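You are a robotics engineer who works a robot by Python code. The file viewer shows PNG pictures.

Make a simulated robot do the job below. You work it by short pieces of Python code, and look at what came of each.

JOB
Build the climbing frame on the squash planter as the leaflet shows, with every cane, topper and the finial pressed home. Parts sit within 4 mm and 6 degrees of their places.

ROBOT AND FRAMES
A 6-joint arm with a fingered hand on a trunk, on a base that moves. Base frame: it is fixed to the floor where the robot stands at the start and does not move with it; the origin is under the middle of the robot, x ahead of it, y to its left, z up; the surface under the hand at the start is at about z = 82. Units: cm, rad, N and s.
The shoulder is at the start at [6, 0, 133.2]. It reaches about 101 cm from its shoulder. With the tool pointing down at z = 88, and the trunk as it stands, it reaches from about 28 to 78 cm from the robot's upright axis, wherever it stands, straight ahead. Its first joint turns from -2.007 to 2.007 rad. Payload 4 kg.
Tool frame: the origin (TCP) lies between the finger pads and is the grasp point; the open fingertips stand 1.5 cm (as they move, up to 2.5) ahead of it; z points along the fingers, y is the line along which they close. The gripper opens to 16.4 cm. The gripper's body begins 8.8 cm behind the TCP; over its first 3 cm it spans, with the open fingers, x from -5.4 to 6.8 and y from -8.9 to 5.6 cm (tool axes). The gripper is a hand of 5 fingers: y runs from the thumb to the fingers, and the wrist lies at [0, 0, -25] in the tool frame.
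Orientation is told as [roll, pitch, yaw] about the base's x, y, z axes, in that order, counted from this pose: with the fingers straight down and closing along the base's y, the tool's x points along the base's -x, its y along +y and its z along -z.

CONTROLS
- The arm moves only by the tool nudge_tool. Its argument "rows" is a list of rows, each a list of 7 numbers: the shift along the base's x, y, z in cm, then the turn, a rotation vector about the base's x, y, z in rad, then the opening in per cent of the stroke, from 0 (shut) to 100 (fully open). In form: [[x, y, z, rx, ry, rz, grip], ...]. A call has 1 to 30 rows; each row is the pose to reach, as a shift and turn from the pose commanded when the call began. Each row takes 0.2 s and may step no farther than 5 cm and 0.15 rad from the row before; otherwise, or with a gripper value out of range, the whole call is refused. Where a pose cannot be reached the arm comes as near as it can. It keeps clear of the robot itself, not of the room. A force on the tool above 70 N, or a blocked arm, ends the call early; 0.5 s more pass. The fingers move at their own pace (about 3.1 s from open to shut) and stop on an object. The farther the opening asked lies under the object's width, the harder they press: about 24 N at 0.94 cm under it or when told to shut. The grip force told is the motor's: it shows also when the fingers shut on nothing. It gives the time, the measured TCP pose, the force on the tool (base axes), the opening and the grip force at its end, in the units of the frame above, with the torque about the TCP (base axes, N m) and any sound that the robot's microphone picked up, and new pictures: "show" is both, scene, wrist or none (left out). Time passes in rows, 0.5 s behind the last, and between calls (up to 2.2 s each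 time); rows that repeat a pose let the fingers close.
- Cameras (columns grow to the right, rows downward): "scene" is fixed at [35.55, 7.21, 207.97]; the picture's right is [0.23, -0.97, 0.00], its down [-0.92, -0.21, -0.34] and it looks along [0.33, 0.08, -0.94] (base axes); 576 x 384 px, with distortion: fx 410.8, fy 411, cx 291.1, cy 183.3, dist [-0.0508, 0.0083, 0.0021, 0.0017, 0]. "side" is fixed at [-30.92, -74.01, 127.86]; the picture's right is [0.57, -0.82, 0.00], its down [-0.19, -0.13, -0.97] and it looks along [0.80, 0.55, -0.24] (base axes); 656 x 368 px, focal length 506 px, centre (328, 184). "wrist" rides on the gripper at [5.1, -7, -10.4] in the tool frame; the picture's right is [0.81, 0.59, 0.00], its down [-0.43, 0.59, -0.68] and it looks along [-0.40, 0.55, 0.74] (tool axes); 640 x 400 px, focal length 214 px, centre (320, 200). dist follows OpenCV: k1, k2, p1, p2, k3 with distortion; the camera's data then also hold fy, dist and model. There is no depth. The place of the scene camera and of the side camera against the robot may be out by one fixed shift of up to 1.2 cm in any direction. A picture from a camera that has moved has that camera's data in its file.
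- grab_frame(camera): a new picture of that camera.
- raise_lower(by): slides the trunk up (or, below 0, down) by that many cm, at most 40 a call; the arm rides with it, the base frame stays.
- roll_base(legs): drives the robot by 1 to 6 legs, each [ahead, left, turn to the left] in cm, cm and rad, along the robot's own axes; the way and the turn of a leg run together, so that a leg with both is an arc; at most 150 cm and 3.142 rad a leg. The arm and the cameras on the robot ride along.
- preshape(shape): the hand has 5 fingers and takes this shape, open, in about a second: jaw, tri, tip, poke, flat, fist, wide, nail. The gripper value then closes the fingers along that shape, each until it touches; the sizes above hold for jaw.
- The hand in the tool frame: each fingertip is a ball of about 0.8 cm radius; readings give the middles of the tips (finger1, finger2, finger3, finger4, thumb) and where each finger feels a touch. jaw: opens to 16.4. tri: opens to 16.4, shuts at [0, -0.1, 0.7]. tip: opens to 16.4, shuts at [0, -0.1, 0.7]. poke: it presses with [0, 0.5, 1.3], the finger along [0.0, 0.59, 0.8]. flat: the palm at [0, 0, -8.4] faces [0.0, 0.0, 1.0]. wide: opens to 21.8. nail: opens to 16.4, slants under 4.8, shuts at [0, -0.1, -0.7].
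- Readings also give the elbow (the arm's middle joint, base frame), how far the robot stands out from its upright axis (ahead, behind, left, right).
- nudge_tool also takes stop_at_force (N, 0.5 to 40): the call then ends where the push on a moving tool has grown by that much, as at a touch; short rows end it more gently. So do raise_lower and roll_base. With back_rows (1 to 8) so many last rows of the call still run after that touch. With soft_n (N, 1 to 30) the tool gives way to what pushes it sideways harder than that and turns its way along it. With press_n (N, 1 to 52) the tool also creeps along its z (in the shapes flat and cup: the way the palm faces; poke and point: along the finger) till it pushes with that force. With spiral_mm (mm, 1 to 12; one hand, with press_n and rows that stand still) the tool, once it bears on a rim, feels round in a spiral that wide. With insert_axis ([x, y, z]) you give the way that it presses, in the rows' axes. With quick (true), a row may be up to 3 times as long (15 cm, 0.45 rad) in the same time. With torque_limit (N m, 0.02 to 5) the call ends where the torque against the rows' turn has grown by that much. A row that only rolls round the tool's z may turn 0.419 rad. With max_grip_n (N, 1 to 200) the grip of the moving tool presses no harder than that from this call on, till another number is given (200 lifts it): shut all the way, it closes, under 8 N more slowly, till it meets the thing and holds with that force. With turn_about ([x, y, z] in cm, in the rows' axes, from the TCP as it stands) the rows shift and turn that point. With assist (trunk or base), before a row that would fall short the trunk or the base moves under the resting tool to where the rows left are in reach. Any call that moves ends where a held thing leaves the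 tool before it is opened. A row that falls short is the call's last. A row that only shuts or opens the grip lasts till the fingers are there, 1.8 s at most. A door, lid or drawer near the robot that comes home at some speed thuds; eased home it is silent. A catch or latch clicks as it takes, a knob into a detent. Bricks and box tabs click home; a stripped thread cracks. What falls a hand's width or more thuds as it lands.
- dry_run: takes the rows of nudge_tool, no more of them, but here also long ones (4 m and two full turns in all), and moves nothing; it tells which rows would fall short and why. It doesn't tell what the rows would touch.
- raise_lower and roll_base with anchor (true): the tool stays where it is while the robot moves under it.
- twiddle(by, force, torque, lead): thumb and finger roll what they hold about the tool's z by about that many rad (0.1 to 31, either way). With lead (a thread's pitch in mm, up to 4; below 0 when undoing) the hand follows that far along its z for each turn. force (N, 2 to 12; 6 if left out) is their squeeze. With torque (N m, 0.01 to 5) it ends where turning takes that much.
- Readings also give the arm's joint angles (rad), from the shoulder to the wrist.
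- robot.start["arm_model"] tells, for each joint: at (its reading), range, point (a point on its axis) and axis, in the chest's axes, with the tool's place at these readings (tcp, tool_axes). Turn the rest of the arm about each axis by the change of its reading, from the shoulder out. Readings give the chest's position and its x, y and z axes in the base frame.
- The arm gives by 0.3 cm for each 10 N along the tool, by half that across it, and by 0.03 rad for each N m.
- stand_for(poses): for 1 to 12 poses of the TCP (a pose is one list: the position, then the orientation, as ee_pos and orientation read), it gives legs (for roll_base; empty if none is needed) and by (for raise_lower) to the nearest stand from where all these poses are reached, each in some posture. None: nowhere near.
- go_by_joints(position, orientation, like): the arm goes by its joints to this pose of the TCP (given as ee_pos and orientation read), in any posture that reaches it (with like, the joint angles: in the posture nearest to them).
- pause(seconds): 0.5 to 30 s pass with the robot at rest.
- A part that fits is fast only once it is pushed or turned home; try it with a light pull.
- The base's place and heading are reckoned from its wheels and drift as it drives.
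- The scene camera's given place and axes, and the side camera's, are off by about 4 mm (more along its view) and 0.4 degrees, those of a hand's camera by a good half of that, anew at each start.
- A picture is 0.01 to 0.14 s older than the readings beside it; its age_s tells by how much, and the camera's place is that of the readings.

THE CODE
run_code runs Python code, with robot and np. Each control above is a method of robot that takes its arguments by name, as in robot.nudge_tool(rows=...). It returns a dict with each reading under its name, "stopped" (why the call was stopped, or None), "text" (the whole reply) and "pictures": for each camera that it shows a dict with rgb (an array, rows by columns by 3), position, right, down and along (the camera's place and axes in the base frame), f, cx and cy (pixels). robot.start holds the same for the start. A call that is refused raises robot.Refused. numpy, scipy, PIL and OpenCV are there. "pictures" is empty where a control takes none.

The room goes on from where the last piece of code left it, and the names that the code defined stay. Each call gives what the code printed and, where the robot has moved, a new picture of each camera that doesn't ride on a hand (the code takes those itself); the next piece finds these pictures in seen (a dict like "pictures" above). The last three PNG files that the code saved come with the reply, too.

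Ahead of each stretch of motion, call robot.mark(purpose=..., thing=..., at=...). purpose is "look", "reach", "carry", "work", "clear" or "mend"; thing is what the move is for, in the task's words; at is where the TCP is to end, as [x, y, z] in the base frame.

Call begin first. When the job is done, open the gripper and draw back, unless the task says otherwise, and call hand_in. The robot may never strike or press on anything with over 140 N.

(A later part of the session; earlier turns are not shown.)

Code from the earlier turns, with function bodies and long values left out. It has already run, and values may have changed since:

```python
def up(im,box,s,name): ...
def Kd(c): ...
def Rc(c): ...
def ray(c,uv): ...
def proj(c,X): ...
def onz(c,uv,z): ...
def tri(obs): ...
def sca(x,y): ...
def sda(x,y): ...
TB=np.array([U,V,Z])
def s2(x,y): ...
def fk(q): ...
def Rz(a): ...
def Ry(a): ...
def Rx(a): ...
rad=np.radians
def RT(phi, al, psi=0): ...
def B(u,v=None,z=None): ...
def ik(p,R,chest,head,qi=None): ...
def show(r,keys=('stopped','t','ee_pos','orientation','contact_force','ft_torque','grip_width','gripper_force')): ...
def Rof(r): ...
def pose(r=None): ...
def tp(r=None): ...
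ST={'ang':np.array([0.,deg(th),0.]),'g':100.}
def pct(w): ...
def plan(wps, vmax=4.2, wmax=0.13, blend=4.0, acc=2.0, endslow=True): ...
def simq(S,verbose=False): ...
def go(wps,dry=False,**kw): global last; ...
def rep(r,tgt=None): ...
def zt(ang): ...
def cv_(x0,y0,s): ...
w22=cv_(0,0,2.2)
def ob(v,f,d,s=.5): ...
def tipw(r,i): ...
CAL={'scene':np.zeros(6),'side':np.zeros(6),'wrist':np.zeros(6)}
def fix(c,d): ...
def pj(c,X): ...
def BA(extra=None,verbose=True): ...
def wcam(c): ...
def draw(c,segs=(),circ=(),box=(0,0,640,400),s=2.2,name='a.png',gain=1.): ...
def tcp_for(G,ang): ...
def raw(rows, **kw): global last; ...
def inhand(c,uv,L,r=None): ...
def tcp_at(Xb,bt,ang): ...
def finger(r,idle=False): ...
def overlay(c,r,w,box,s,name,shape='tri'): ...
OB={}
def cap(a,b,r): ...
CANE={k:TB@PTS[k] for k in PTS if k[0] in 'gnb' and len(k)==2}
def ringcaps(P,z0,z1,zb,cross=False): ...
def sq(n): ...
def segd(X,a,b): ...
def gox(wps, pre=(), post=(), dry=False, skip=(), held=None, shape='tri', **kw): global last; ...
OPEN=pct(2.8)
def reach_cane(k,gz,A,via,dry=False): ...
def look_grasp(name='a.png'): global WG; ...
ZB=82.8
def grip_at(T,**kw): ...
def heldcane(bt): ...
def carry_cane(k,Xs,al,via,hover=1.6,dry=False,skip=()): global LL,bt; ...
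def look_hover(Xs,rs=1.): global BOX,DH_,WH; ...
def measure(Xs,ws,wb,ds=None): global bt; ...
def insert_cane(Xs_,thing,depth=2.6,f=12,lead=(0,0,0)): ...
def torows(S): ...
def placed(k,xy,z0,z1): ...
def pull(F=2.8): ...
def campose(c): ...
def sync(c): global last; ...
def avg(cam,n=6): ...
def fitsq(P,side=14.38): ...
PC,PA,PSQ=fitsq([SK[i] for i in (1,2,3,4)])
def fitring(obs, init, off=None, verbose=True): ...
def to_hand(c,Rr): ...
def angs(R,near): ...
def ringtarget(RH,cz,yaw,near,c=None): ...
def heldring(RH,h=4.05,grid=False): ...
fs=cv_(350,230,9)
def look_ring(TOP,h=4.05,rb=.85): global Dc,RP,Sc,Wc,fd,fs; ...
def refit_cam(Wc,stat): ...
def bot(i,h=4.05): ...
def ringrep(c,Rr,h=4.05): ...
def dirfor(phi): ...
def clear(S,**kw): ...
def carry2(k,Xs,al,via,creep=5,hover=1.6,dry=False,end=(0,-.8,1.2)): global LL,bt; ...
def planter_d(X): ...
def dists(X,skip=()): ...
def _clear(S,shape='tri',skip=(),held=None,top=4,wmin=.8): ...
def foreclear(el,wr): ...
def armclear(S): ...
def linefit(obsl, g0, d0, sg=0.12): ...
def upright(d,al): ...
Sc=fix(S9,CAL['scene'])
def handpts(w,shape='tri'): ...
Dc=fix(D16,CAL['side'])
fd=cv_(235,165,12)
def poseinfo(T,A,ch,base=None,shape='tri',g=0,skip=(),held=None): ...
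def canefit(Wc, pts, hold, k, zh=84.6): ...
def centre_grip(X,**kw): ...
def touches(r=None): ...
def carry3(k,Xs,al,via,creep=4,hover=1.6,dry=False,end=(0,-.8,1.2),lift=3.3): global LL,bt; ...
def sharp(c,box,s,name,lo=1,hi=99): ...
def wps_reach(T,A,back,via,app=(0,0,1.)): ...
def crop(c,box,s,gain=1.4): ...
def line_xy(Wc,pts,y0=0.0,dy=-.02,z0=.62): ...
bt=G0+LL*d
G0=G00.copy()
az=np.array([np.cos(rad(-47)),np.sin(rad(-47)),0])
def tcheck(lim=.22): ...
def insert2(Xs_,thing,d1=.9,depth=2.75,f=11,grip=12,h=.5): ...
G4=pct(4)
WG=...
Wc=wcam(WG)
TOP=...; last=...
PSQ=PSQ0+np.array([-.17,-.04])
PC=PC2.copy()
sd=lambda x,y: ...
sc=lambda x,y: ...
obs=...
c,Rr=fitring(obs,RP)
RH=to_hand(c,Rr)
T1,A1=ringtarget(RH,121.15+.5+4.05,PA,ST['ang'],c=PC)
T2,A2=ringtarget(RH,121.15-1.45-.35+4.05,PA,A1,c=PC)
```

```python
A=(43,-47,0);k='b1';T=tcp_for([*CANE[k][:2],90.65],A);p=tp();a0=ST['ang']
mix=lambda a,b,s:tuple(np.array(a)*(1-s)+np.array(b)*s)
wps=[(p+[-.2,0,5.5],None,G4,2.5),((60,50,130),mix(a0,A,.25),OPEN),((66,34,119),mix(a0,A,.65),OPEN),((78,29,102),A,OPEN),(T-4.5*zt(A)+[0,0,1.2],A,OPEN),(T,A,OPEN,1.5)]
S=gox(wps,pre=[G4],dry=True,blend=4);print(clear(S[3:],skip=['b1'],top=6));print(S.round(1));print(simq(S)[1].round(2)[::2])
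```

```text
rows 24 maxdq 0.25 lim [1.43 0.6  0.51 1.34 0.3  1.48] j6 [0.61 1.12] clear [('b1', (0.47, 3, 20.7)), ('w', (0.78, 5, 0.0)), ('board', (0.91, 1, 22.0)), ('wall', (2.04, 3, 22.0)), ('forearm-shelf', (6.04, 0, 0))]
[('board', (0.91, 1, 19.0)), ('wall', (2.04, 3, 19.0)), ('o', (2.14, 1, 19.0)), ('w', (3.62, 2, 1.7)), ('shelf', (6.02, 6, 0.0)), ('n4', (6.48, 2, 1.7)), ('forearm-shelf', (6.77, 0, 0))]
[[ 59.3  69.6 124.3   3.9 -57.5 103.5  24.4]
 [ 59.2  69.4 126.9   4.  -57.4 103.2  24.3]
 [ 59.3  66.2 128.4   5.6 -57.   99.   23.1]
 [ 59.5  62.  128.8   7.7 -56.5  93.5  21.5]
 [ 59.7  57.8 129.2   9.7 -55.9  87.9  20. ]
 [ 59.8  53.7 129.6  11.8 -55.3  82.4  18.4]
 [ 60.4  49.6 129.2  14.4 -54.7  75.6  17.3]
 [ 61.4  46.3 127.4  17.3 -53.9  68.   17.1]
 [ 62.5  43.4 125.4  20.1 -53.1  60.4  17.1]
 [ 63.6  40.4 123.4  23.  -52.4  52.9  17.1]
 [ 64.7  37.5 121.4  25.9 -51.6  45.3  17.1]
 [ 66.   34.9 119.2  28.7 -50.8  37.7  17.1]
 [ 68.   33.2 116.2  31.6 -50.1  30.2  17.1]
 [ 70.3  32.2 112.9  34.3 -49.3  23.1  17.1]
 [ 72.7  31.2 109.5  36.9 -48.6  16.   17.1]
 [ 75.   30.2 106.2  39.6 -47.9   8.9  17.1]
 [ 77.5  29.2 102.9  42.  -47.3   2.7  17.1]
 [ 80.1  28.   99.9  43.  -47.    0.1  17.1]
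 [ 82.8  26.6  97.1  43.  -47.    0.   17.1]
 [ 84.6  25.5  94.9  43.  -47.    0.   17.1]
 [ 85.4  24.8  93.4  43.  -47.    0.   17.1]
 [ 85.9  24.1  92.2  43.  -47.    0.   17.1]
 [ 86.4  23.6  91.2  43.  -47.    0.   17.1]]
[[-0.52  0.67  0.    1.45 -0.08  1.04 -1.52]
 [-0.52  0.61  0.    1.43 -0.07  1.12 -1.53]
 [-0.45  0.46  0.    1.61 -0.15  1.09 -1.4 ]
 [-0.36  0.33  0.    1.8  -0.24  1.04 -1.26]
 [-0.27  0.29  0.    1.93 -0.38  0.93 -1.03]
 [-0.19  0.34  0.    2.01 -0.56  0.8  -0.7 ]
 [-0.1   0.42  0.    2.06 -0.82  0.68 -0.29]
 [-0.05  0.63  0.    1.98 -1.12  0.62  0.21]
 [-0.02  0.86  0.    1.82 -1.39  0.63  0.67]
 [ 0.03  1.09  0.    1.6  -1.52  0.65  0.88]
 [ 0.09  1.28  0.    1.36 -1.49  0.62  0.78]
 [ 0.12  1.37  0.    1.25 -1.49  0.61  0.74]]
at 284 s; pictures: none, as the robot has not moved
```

```python
robot.mark(purpose='reach',thing='blue cane',at=list(B(T)))
gox(wps,pre=[G4],blend=4);look_grasp()
def tower_side(levels,zc=118,name='b.png',h=38,s=12):
    Dd=fix(avg('side',10),CAL['side']);c=pj(Dd,B(*PC,zc)).round().astype(int)
    draw(Dd,circ=[(B(*q,z),r) for q in PSQ for z,r in levels],box=(c[0]-48,c[1]-h,c[0]+48,c[1]+h),s=s,name=name,gain=1.5)
tower_side([(123.75,1),(119.7,.85),(109.78,1)])
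```

```text
rows 24 maxdq 0.25 lim [1.43 0.6  0.51 1.34 0.3  1.48] j6 [0.61 1.12] clear [('b1', (0.47, 3, 20.7)), ('w', (0.78, 5, 0.0)), ('board', (0.91, 1, 22.0)), ('wall', (2.04, 3, 22.0)), ('forearm-shelf', (6.04, 0, 0))]
t 290.8 uvz [86.26 23.81 91.09] err [-0.13  0.16 -0.07] rot err [-0.17  0.15  0.02] F [-0.16 -0.15 -0.2 ] T [ 0.02 -0.   -0.02] w 2.9 gf 0.2 
    joints allow a turn about the tool's z of: [2.269, -3.665]
at 291 s; pictures: scene, side, a.png, b.png
```

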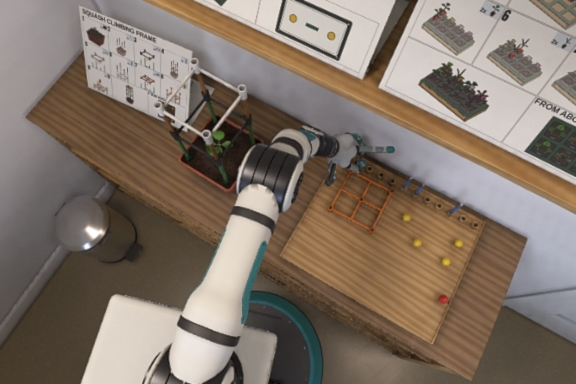

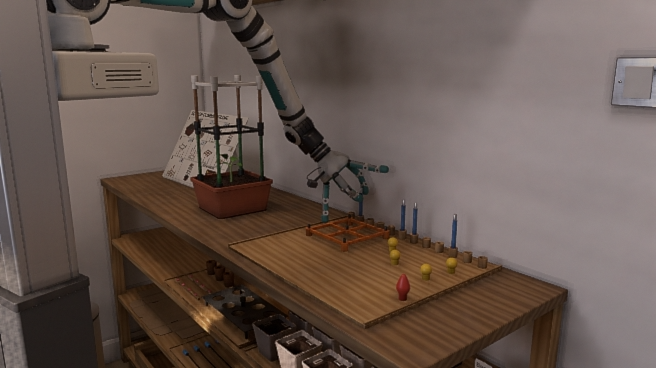

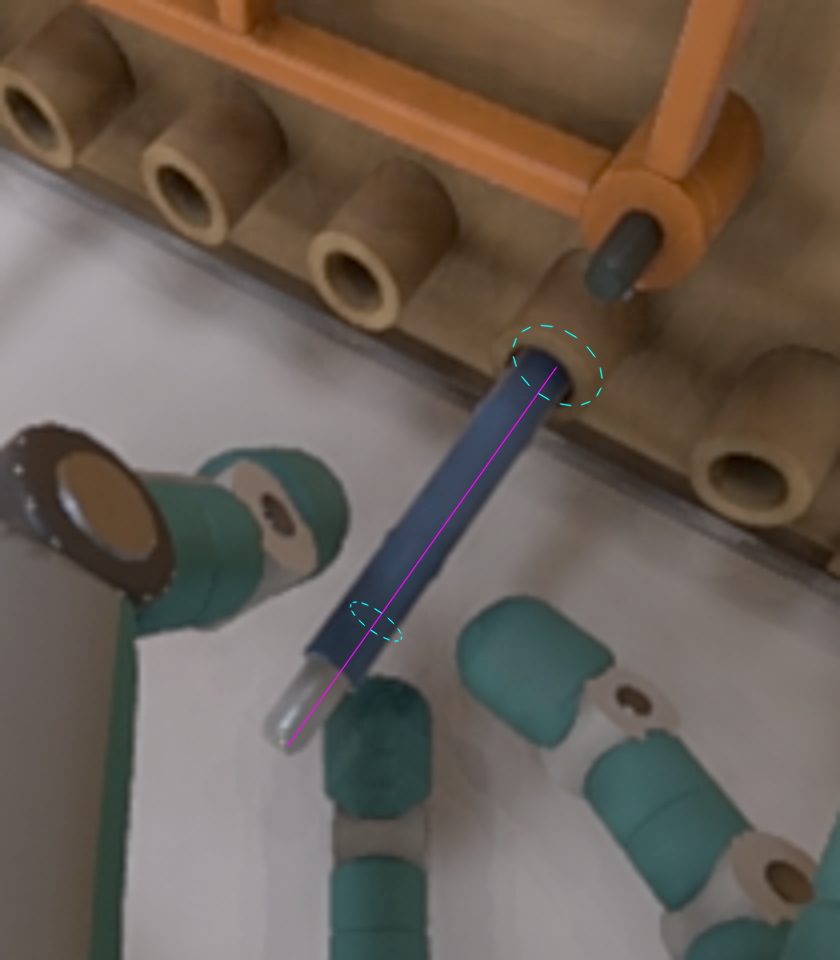

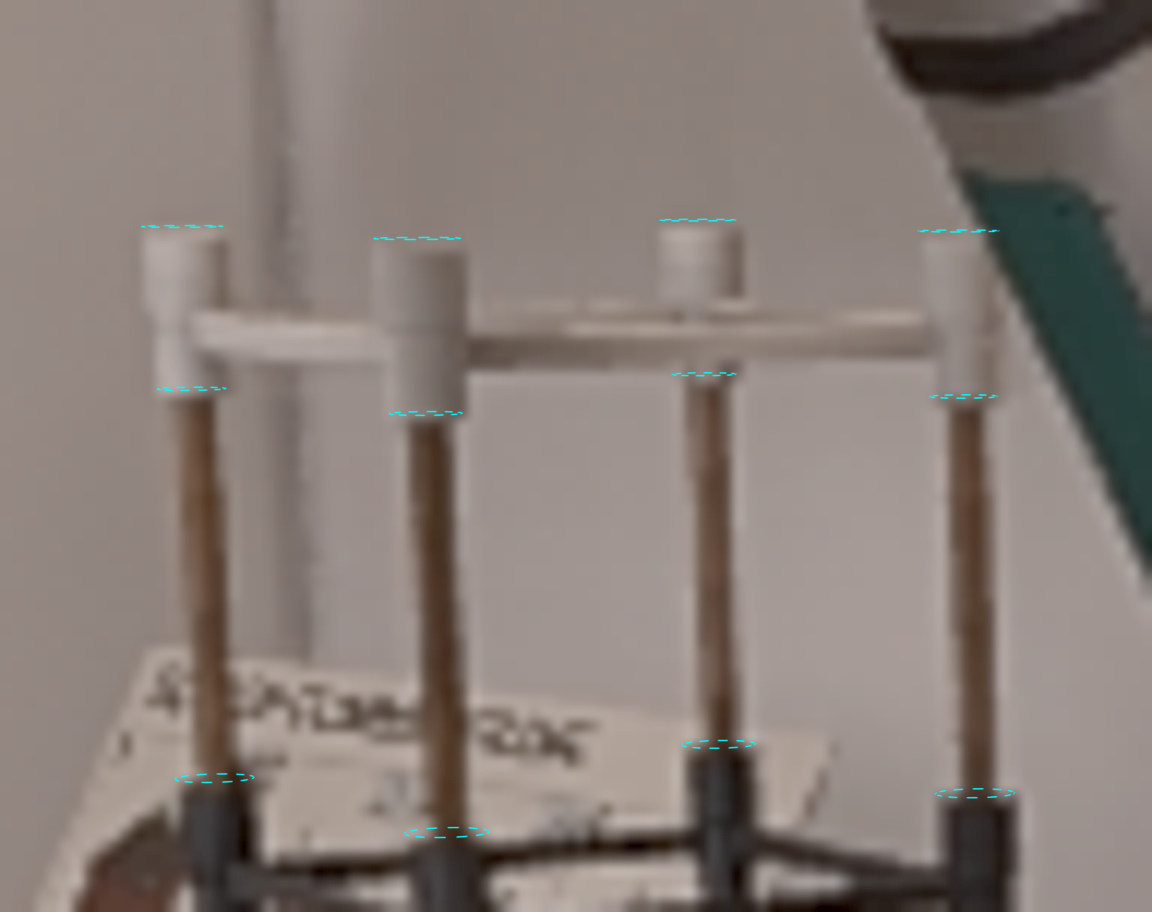

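```python
Wc=wcam(WG);cw=cv_(230,30,4);p,R=pose()
a=onz(Wc,cw(355,279),84.6);b=onz(Wc,cw(753,483),84.6);print(TB@a,TB@b,TB@(a+b)/2)
x=canefit(Wc,[cw(332,668),cw(413,555),cw(503,422),cw(288,730)],pj(Wc,(a+b)/2),'b1');print(x)
X=B(x[0]+x[2],x[1]+x[3],(p+R@G0)[2]);print('cane in tool',R.T@(X-p),'shift',TB@(X-p-R@G0))
X=X-B(*(.05*az))
if np.linalg.norm(X-p-R@G0)<.5:
    centre_grip(X,max_grip_n=7);print(tcheck());print(last['fingertips'])
```

```text
[86.89 19.06 84.6 ] [87.01 27.51 84.6 ] [86.95 23.28 84.6 ]
res [-0.1 -0.6  2.5 -0.1 -1.8 -1.3  0.1  0.3]
[86.93 23.22  0.01  0.02]
cane in tool [-0.3   0.04  0.9 ] shift [ 0.35 -0.24  0.  ]
t 293.3 uvz [86.67 23.53 91.11]  rot err [-0.16  0.25 -0.23] F [0.38 0.12 0.5 ] T [-0.01 -0.01  0.01] w 0.7 gf 4.8 
    mean force: [-0.02, 0.12, -0.04]
    touch: [-, [0.58, 0.56, 0.65], [-0.22, 0.43, 0.42], -, [0.23, -0.5, 0.44]]
    joints allow a turn about the tool's z of: [2.269, -3.665]
touch mean x 0.18 thumb 0.23
True
[[10.05, -3.35, -0.21], [0.81, 1.07, 0.69], [-0.55, 0.89, 0.74], [-10.27, -3.31, -0.22], [0.0, -1.05, 0.69]]
at 293 s; pictures: scene, side
```

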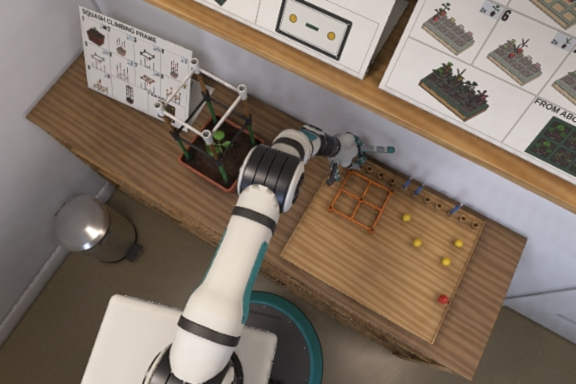

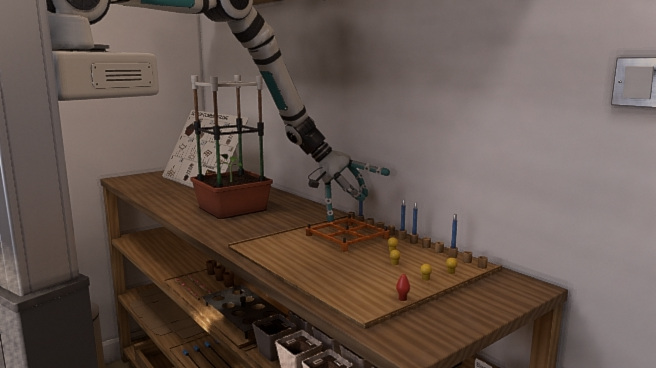

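```python
def noff(phi=None):
    t=touches();phi=rad(ST['ang'][0] if phi is None else phi);n=np.array([np.cos(phi),0,-np.sin(phi)]);c=np.array([0,0,.62])
    f=((np.array(t[1])+np.array(t[2]))/2-c)@n;th_=(np.array(t[4])-c)@n
    print('offset across cane: fingers',round(f,2),'thumb',round(th_,2));return f,th_
noff()
d=-.28*az;g=pct(1.9)
raw([[0,0,0,g],[*d,g],[*d,g],[*d,0],[*d,0]]);noff();print(last['fingertips'])
```

```text
offset across cane: fingers 0.19 thumb 0.29
t 296.3 uvz [86.38 23.8  91.23]  rot err [-0.16  0.25 -0.23] F [-0.67  0.84 -1.1 ] T [-0.02 -0.02 -0.03] w 0.66 gf 6.6 
    mean force: [0.02, 0.16, 0.31]
    touch: [-, [0.42, 0.4, 0.78], [-0.42, 0.53, 0.54], -, [-0.01, -0.63, 0.72]]
    joints allow a turn about the tool's z of: [2.269, -3.665]
offset across cane: fingers -0.03 thumb -0.08
[[10.15, -3.32, -0.19], [0.71, 1.04, 0.75], [-0.75, 0.92, 0.66], [-10.05, -3.33, -0.17], [0.0, -1.05, 0.69]]
at 296 s; pictures: scene, side
```

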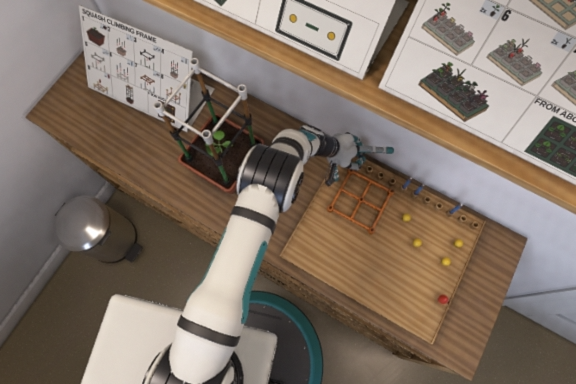

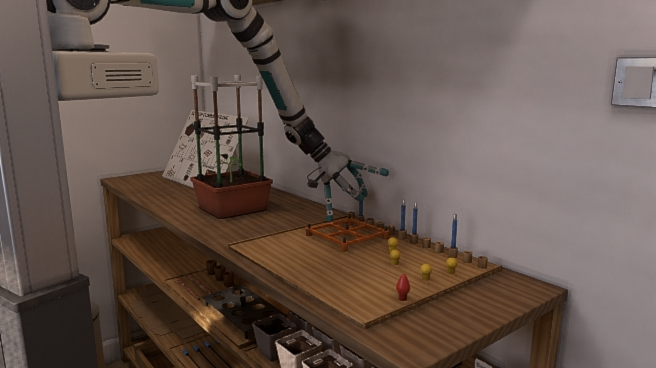

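```python
LL=(tp()+TB@pose()[1]@G0)[2]-ZB;print('LL',LL)
Xs=np.r_[PSQ[0],123.72]
robot.mark(purpose='carry',thing='blue cane',at=list(B(Xs+[-.4,0,9.4])))
raw([[0,0,1.,0],[0,0,2.3,0],[0,0,3.3,0]]);noff()
def blueaxis(W,phi0,name='a.png'):
    Wc=wcam(W);p,R=pose();im=W['rgb'].astype(float)
    m=np.clip(((im[...,2]-im[...,0])/(im.sum(2)+1)-.04)/.08,0,1)*(im[...,2]>im[...,1]*1.12)
    d=dirfor(phi0);a=pj(Wc,p+R@(G0+1.2*d));b=pj(Wc,p+R@(G0+(LL-.8)*d));t=(b-a)/np.linalg.norm(b-a);n=np.array([-t[1],t[0]])
    from scipy.ndimage import map_coordinates
    pts=[]
    for s in np.linspace(0,1,9):
        q=a+(b-a)*s;o=np.linspace(-22,22,177);v=map_coordinates(m,[q[1]+o*n[1],q[0]+o*n[0]],order=1)
        if v.sum()>15: pts.append(q+n*(v@o)/v.sum())
    g,d=line_xy(Wc,pts,y0=-.05)
    draw(Wc,segs=[(p+R@(g-2.5*d),p+R@(g+LL*d))],circ=[(p+R@(g+LL*d),.5)],box=(230,30,440,270),s=4,name=name,gain=1.4)
    return g,d
g,d=blueaxis(avg('wrist',4),37)
```

```text
LL 7.9770426983445475
t 297.4 uvz [86.44 23.68 94.24]  rot err [-0.12  0.31 -0.21] F [-0.73 -0.01 -0.6 ] T [-0.01  0.03  0.  ] w 0.66 gf 6.4 
    touch: [-, [0.4, 0.55, 0.77], [-0.36, 0.56, 0.43], -, [0.09, -0.62, 0.69]]
    joints allow a turn about the tool's z of: [2.269, -3.665]
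offset across cane: fingers 0.03 thumb 0.02
res [ 0.5 -0.2 -0.3 -0.2  0.  -0.2 -0.   0.1  0.2] x 0.12 ang 39.4
at 297 s; pictures: scene, side, a.png
```

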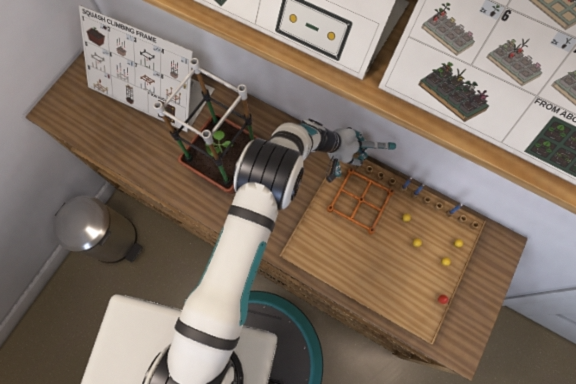

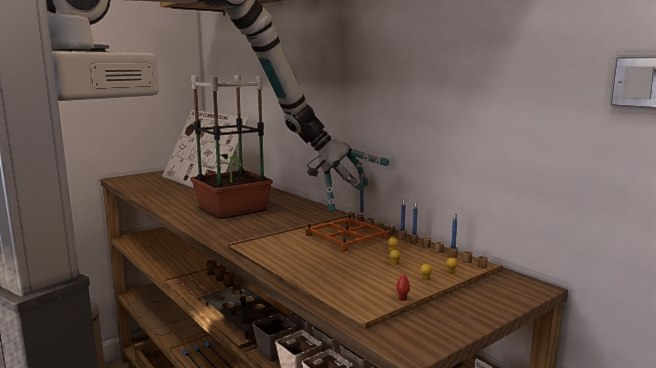

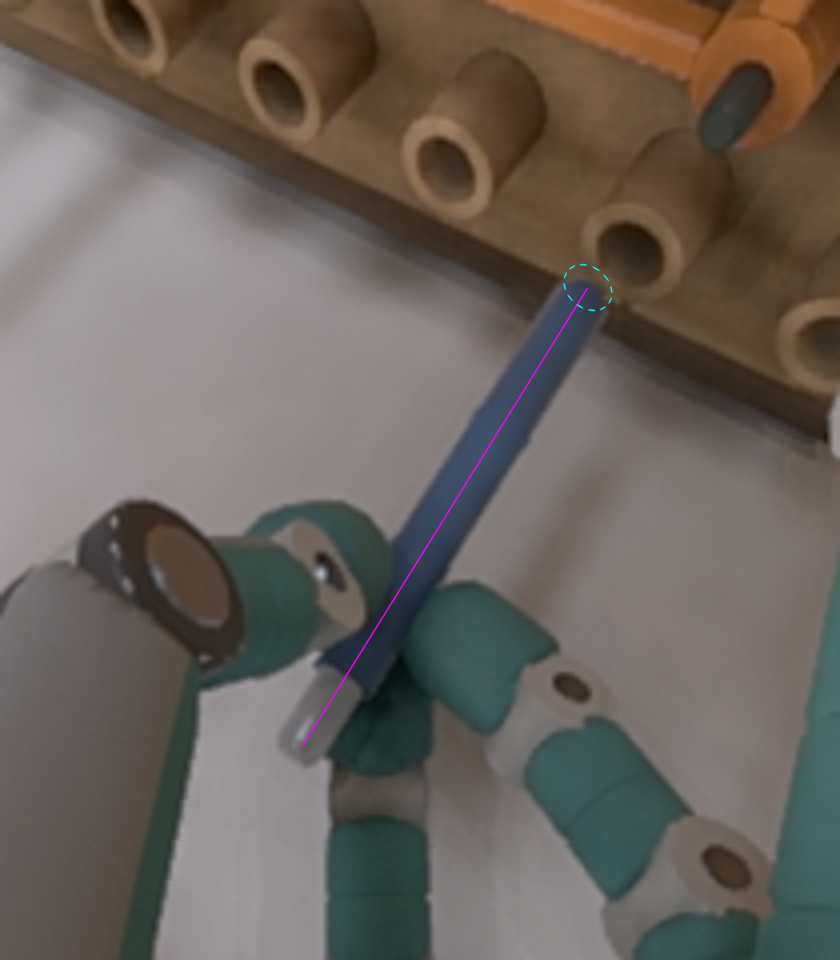

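```python
def carry_blue(k,Xs,al,phi,via,end,hover=1.1,ang_cane=None,minc=.55,dry=False):
    global bt
    dd=dirfor(ang_cane);bt=G0+LL*dd;A=(phi,al,upright(dd,al)[2])
    T=tcp_at(Xs+[0,0,hover],bt,A)
    wps=[(v,(phi if i else ST['ang'][0],a,A[2] if i else 0),0) for i,(v,a) in enumerate(via)]+[(T+end,A,0),(T,A,0,1.3)]
    S=gox(wps,blend=3,held=heldcane(bt),skip=[k],dry=True,acc=1.5);cl=clear(S,held=heldcane(bt),skip=[k],top=6);print(cl,T)
    if dry or min(c[1][0] for c in cl)<minc: return None
    robot.mark(purpose='carry',thing='blue cane',at=list(B(T)))
    r=gox(wps,blend=3,held=heldcane(bt),skip=[k],acc=1.5);look_hover(Xs);return r
via=[((80,28,104),-42),((66,42,128),-18),((65.5,52,134),-6),((66.5,63,134),0)]
carry_blue('b1',Xs,0,40,via,(-1.5,-.8,.3),ang_cane=38,dry=True)
```

```text
rows 21 maxdq 0.14 lim [1.43 0.45 0.36 1.26 0.7  2.14] j6 [0.54 0.71] clear [('w', (0.41, 9, 20.0)), ('shelf', (1.8, 6, 19.3)), ('o', (2.39, 9, 0.0)), ('n2', (3.31, 9, 20.0)), ('forearm-shelf', (7.46, 0, 0))]
[('w', (0.41, 9, 20.0)), ('shelf', (1.8, 6, 19.3)), ('o', (2.39, 9, 0.0)), ('n2', (3.31, 9, 20.0)), ('wall', (3.32, 4, 0.0)), ('board', (4.23, 9, 0.0)), ('forearm-shelf', (7.46, 0, 0))] [ 73.    68.75 133.27]
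at 297 s; pictures: none, as the robot has not moved
```

```python
r=carry_blue('b1',Xs,0,40,via,(-1.5,-.8,.3),ang_cane=38,minc=.35)
```

```text
rows 21 maxdq 0.14 lim [1.43 0.45 0.36 1.26 0.7  2.14] j6 [0.54 0.71] clear [('w', (0.41, 9, 20.0)), ('shelf', (1.8, 6, 19.3)), ('o', (2.39, 9, 0.0)), ('n2', (3.31, 9, 20.0)), ('forearm-shelf', (7.46, 0, 0))]
[('w', (0.41, 9, 20.0)), ('shelf', (1.8, 6, 19.3)), ('o', (2.39, 9, 0.0)), ('n2', (3.31, 9, 20.0)), ('wall', (3.32, 4, 0.0)), ('board', (4.23, 9, 0.0)), ('forearm-shelf', (7.46, 0, 0))] [ 73.    68.75 133.27]
rows 21 maxdq 0.14 lim [1.43 0.45 0.36 1.26 0.7  2.14] j6 [0.54 0.71] clear [('w', (0.41, 9, 20.0)), ('shelf', (1.8, 6, 19.3)), ('o', (2.39, 9, 0.0)), ('n2', (3.31, 9, 20.0)), ('forearm-shelf', (7.46, 0, 0))]
t 302.7 uvz [ 72.99  68.78 133.5 ] err [-0.01  0.03  0.23] rot err [ 0.02 -0.57 -0.06] F [0.48 0.14 0.6 ] T [0.04 0.02 0.04] w 0.75 gf 7.4 
    touch: [-, [0.3, 0.53, 0.7], [-0.3, 0.58, 0.54], -, [0.02, -0.65, 0.75]]
    joints allow a turn about the tool's z of: [3.142, -2.793]
pred bottom px [364.02 466.36] socket px [435.61 342.18]
at 303 s; pictures: scene, side, a.png, b.png
```

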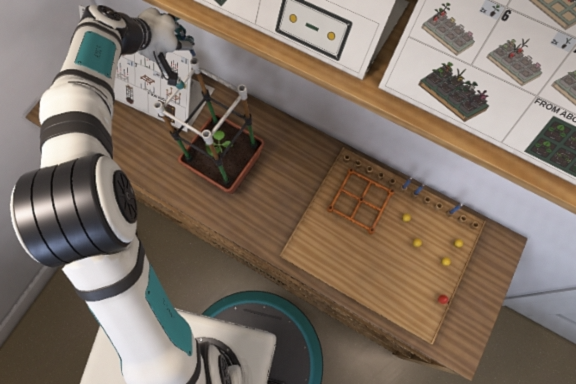

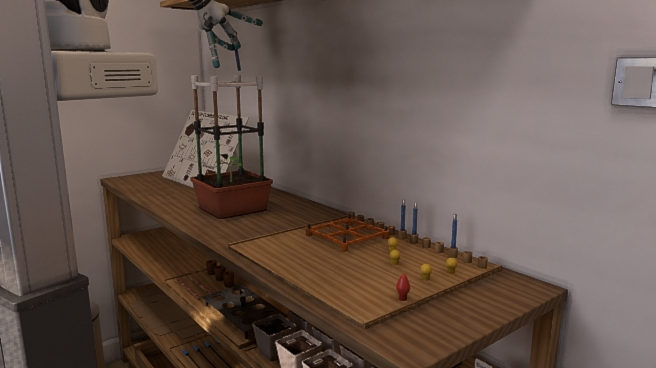

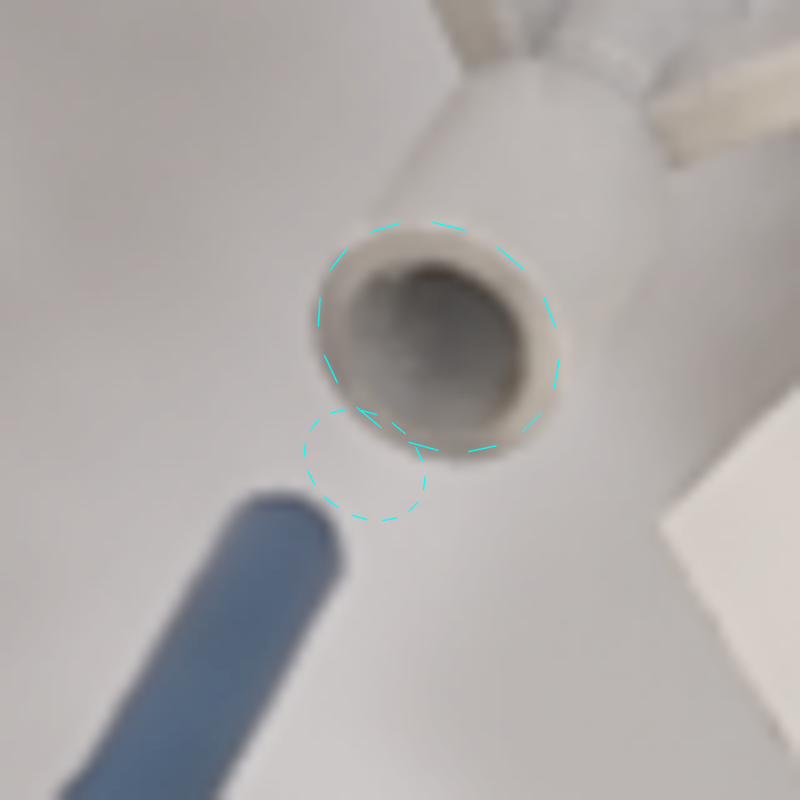

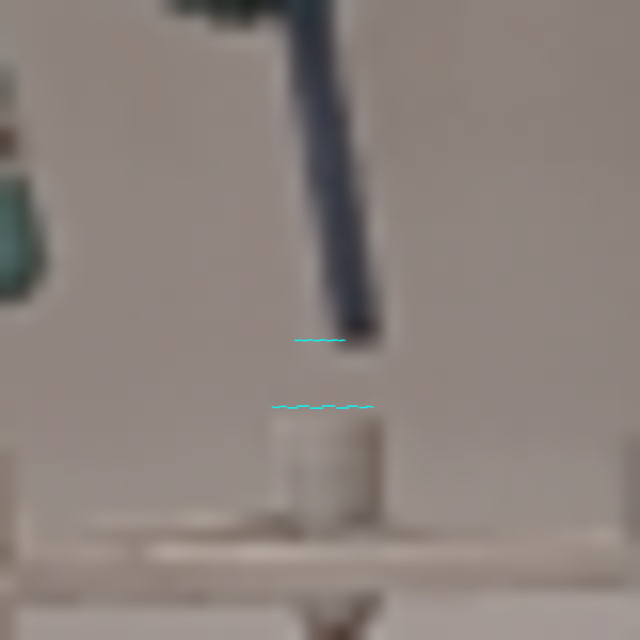

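```python
Xm=measure(Xs,(438,346),(284,547),(31,-69))
A_=upright(bt-G0,0)
for h,ph in((.5,A_[0]),(.5,A_[0]+4),(0,A_[0]+3),(-.9,A_[0]),(-2,A_[0])):
    Aa=(ph,0,A_[2]);T1=tcp_at(Xm+[0,0,h],bt,Aa);print(h,round(ph,1),T1,_clear(np.r_[T1,Aa,0],skip=['b1'],top=2))
```

```text
socket [ 73.67  68.73 123.72] foot-socket [1.04 0.46 1.39] L 8.01 res [ 0.35 -0.05  0.2   0.29 -0.49] upright [30.98  0.    3.87]
0.5 31.0 [ 73.35  68.78 132.76] [('shelf', (0.28, 6, 0.0)), ('w', (6.15, 1, 0.0))]
0.5 35.0 [ 72.76  68.78 132.71] [('shelf', (1.48, 6, 0.0)), ('w', (5.64, 1, 0.0))]
0 34.0 [ 72.9   68.78 132.23] [('shelf', (1.71, 6, 0.0)), ('w', (5.39, 1, 0.0))]
-0.9 31.0 [ 73.35  68.78 131.36] [('shelf', (0.97, 6, 0.0)), ('w', (4.97, 1, 0.0))]
-2 31.0 [ 73.35  68.78 130.26] [('shelf', (1.19, 6, 0.0)), ('w', (4.13, 1, 0.0))]
at 303 s; pictures: none, as the robot has not moved
```

```python
def insert3(Xs_,thing,e1=0,e2=0,d1=.9,depth=2.75,f=11,grip=12,h=.55):
    A=np.array(upright(bt-G0,ST['ang'][1]));A1=A+[e1,0,0];A2=A+[e2,0,0]
    T1=tcp_at(Xs_+[0,0,h],bt,A1);T2=tcp_at(Xs_+[0,0,-d1],bt,A2);T3=tcp_at(Xs_+[0,0,-depth],bt,A2)
    robot.mark(purpose='work',thing=thing,at=list(B(T3+[0,0,depth-2.0])))
    S=plan([(T1,A1,0,.5),(T2,A2,0,.5)],blend=.3)
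    r=go([(T1,A1,0,.5),(T2,A2,0,.5)],blend=.3,stop_at_force=4)
    if r['stopped']: ST['ang']=S[np.linalg.norm(S[:,:3]-tp(),axis=1).argmin(),3:6].copy()
    e=TB@(pose()[0]+pose()[1]@bt)-Xs_;print('foot-socket',e)
    if e[2]>-.5: return None
    dz=-depth-e[2];n=int(np.ceil(-dz/.5))
    r=raw([[0,0,0,0]]+[[0,0,dz*(i+1)/n,0] for i in range(n)],max_grip_n=grip,stop_at_force=f)
    print('foot-socket',TB@(pose()[0]+pose()[1]@bt)-Xs_);return r
r=insert3(Xm,'blue cane',e1=4,e2=1.6)
if r is None: look_hover(Xm)
```

```text
t 305.8 uvz [ 73.04  68.81 132.11] err [-0.07  0.02  0.76] rot err [-1.32  7.54  4.94] F [-0.34 -0.94  1.4 ] T [-0.01  0.02  0.01] w 0.76 gf 6.3 STOP:stopped in row 12: the force on the tool changed by as much as was asked; the commanded pose now lies on the row's line, as far along as the tool got
    touch: [-, [0.26, 0.52, 0.68], [-0.41, 0.55, 0.46], -, [0.04, -0.56, 0.73]]
    joints allow a turn about the tool's z of: [3.491, -2.443]
    stopped in row 12: the force on the tool changed by as much as was asked; the commanded pose now lies on the row's line, as far along as the tool got
foot-socket [ 0.01  0.02 -0.13]
pred bottom px [406.8  396.62] socket px [403.58 409.46]
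at 306 s; pictures: scene, side, a.png, b.png
```

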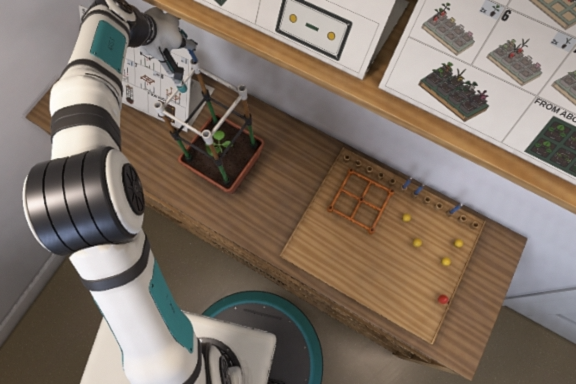

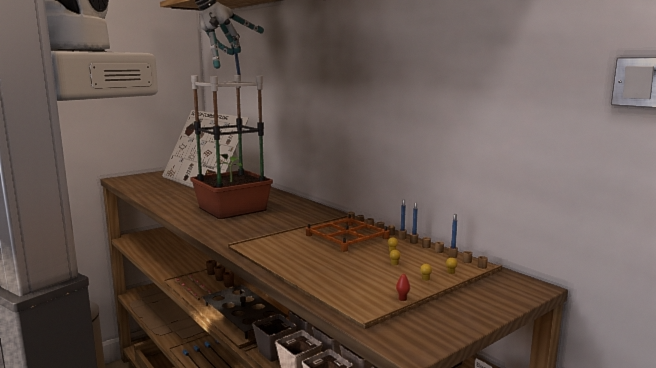

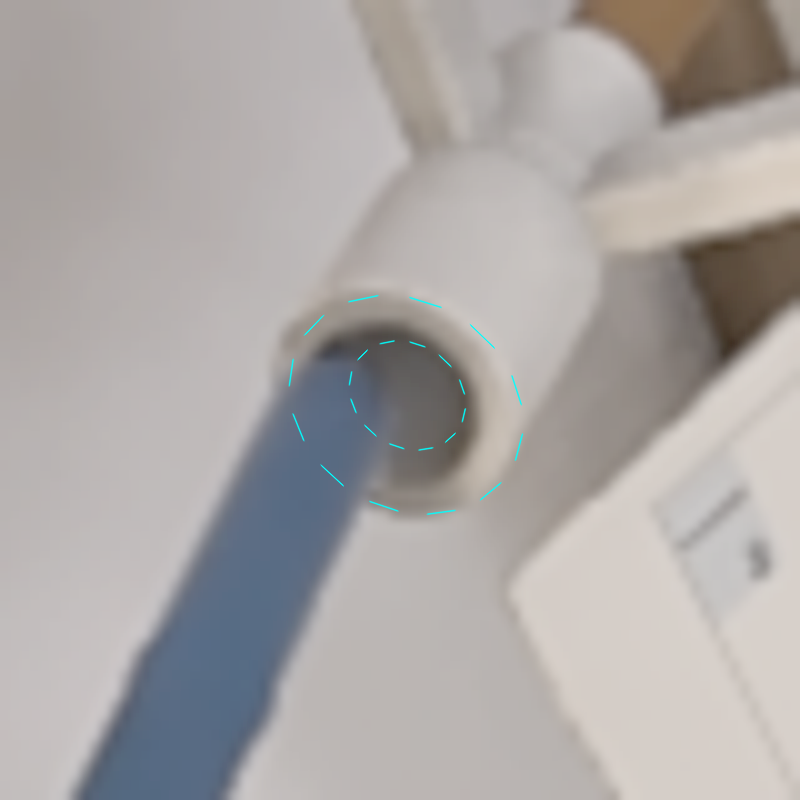

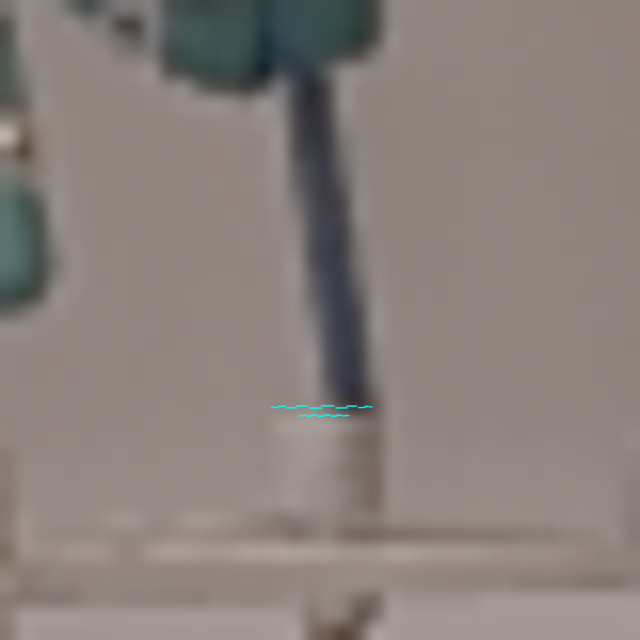

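```python
Xm=measure(Xm,(392,403),(334,402),(21,0));print(ST['ang'])
A_=np.array(upright(bt-G0,0));Ah=np.array([34.,0,A_[2]])
T1=tcp_at(Xm+[-.12,0,.35],bt,Ah);T2=tcp_at(Xm+[-.1,0,-.5],bt,Ah)
print(T1,T2,_clear(np.r_[T1,Ah,0],skip=['b1'],top=1))
```

```text
socket [ 73.74  68.65 123.72] foot-socket [ 0.45 -0.13 -0.01] L 7.88 res [ 0.67  0.04 -0.64  0.64  0.03] upright [27.46  0.    0.69]
[34.13  0.    3.87]
[ 72.38  68.7  132.41] [ 72.4   68.7  131.56] [('shelf', (1.73, 6, 0.0))]
at 306 s; pictures: none, as the robot has not moved
```

```python
T2=tcp_at(Xm+[-.1,0,-.65],bt,Ah)
btu=G0+7.9*(TB@RT(*Ah)).T@np.array([0,0,-1.]);T3=tcp_at(Xm+[-.1,0,-1.1],btu,Ah);print(T3,_clear(np.r_[T3,Ah,0],skip=['b1'],top=1))
robot.mark(purpose='work',thing='blue cane',at=list(B(T3+[0,0,-.9])))
r=go([(T1,Ah,0,.5),(T2,Ah,0,.5),(T3,Ah,0,.4)],blend=.25,stop_at_force=4);ST['ang']=Ah.copy()
bt_old=bt.copy();bt=btu.copy();look_hover(Xm)
```

```text
[ 73.3   68.7  131.03] [('shelf', (2.05, 6, 0.0))]
t 308.4 uvz [ 73.22  68.72 131.02] err [-0.07  0.02 -0.01] rot err [-0.09  0.35 -0.24] F [ 0.06 -0.19  0.  ] T [-0.01  0.01 -0.03] w 0.76 gf 6.9 
    touch: [-, [0.38, 0.49, 0.66], [-0.44, 0.46, 0.57], -, [0.06, -0.64, 0.63]]
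    joints allow a turn about the tool's z of: [3.316, -2.618]
pred bottom px [443.87 345.43] socket px [367.56 455.56]
at 308 s; pictures: scene, side, a.png, b.png
```

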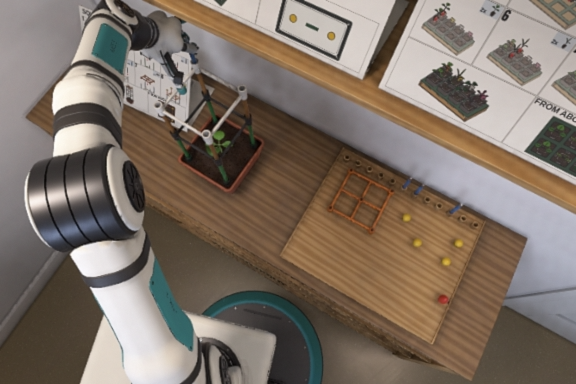

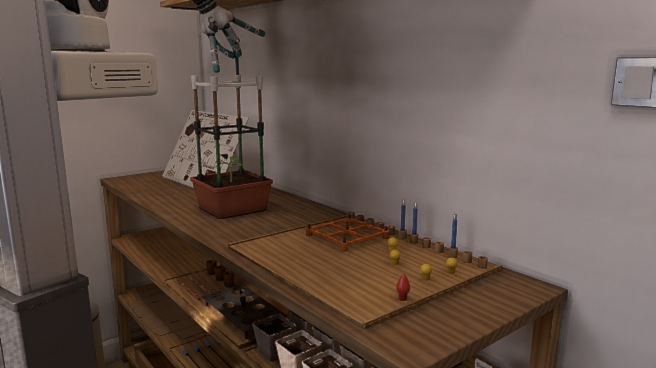

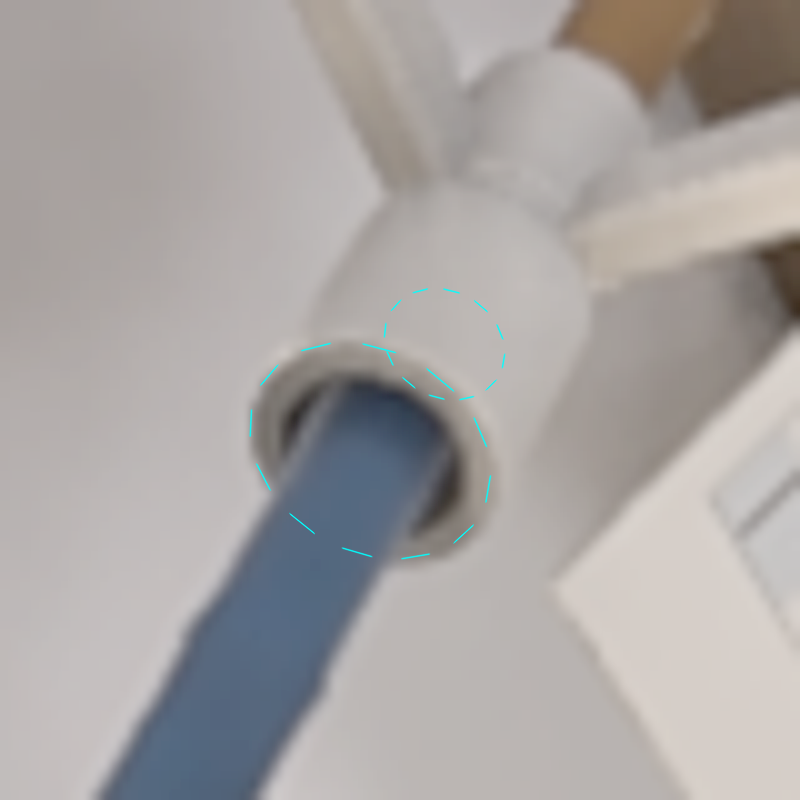

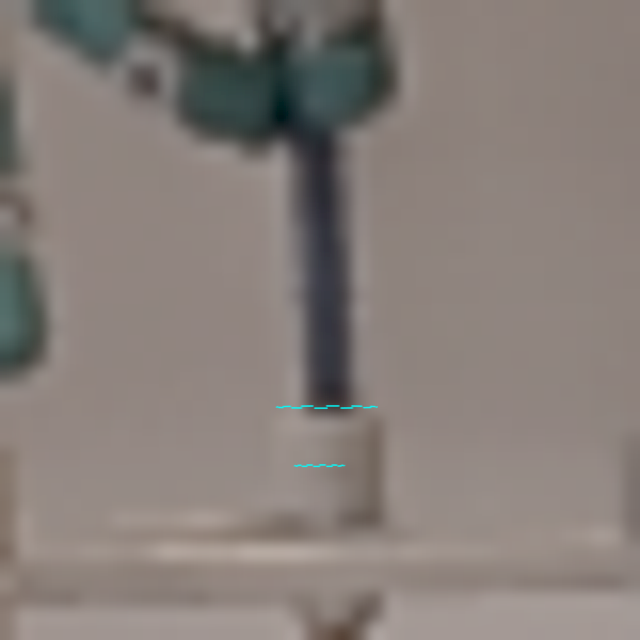

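```python
def press_home(Xs_,depth=2.75,f=11,grip=12,lat=(0,0)):
    e=TB@(pose()[0]+pose()[1]@bt)-Xs_;dz=-depth-e[2];n=int(np.ceil(-dz/.5))
    r=raw([[*lat,0,0]]+[[*lat,dz*(i+1)/n,0] for i in range(n)],max_grip_n=grip,stop_at_force=f)
    print('foot-socket',TB@(pose()[0]+pose()[1]@bt)-Xs_);return r
r=press_home(Xm,lat=(.1,0))
```

```text
t 309.9 uvz [ 73.48  68.69 130.  ]  rot err [-0.1  -0.01 -0.29] F [-0.29 -0.09 10.9 ] T [ 0.   -0.01  0.02] w 0.64 gf 12.0 
    touch: [-, [0.29, 0.51, 0.65], [-0.52, 0.52, 0.6], -, [0.01, -0.5, 0.61]]
    joints allow a turn about the tool's z of: [3.316, -2.618]
    heard: snap
foot-socket [ 0.09 -0.03 -2.13]
at 310 s; pictures: scene, side
```

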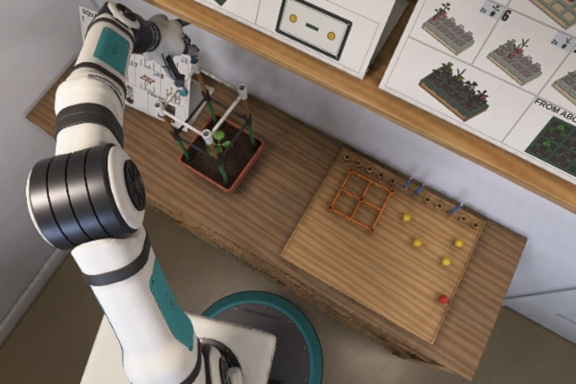

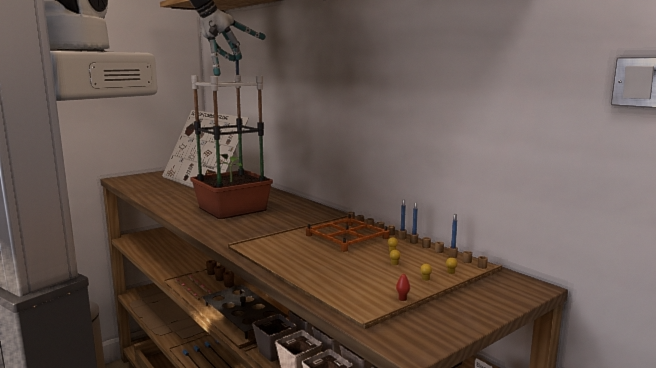

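```python
placed('b1',Xm,121.7,132.1)
CANE['b4'][:2]=[86.58,-9.52];CANE['b2'][:2]=[86.64,6.93];CANE['b3'][:2]=[86.62,2.82]
A=(42,-48,0);k='b4';T=tcp_for([*CANE[k][:2],90.65],A)-.06*az
wps=wps_reach(T,A,np.array([-3.6,0,2.8]),[((66,58,134),(36,-6,0),OPEN),((66,42,131),(38,-20,0),OPEN),((78,0,103),A,OPEN)],app=(0,0,1.2))
S=gox(wps,pre=[OPEN],dry=True,blend=3);cl=clear(S,skip=['b1','b4'],top=6);print(cl,len(S))
if min(c[1][0] for c in cl)>.9 and len(S)<30:
    robot.mark(purpose='reach',thing='blue cane',at=list(B(T)))
    gox(wps,pre=[OPEN],blend=3);look_grasp();tower_side([(132.1,.4),(123.75,1),(119.7,.85)],zc=124)
```

```text
rows 29 maxdq 0.16 lim [1.29 0.46 0.35 0.81 0.67 2.02] j6 [0.31 0.75] clear [('b4', (0.42, 3, 25.7)), ('b1', (0.49, 3, 0.0)), ('board', (1.07, 1, 27.0)), ('wall', (2.09, 3, 27.0)), ('forearm-shelf', (6.23, 0, 0))]
[('board', (1.07, 1, 27.0)), ('wall', (2.09, 3, 27.0)), ('y2', (2.53, 1, 25.0)), ('shelf', (2.59, 6, 1.0)), ('b3', (3.13, 2, 25.0)), ('w', (3.5, 1, 3.7)), ('forearm-shelf', (6.23, 0, 0))] 28
rows 29 maxdq 0.16 lim [1.29 0.46 0.35 0.81 0.67 2.02] j6 [0.31 0.75] clear [('b4', (0.42, 3, 25.7)), ('b1', (0.49, 3, 0.0)), ('board', (1.07, 1, 27.0)), ('wall', (2.09, 3, 27.0)), ('forearm-shelf', (6.23, 0, 0))]
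t 319.2 uvz [86.06 -9.25 91.01] err [-0.16 -0.12 -0.16] rot err [0.38 0.13 0.34] F [-0.06  0.19  0.1 ] T [ 0.01  0.01 -0.02] w 2.94 gf 0.1 
    joints allow a turn about the tool's z of: [2.443, -3.491]
at 319 s; pictures: scene, side, a.png, b.png
```

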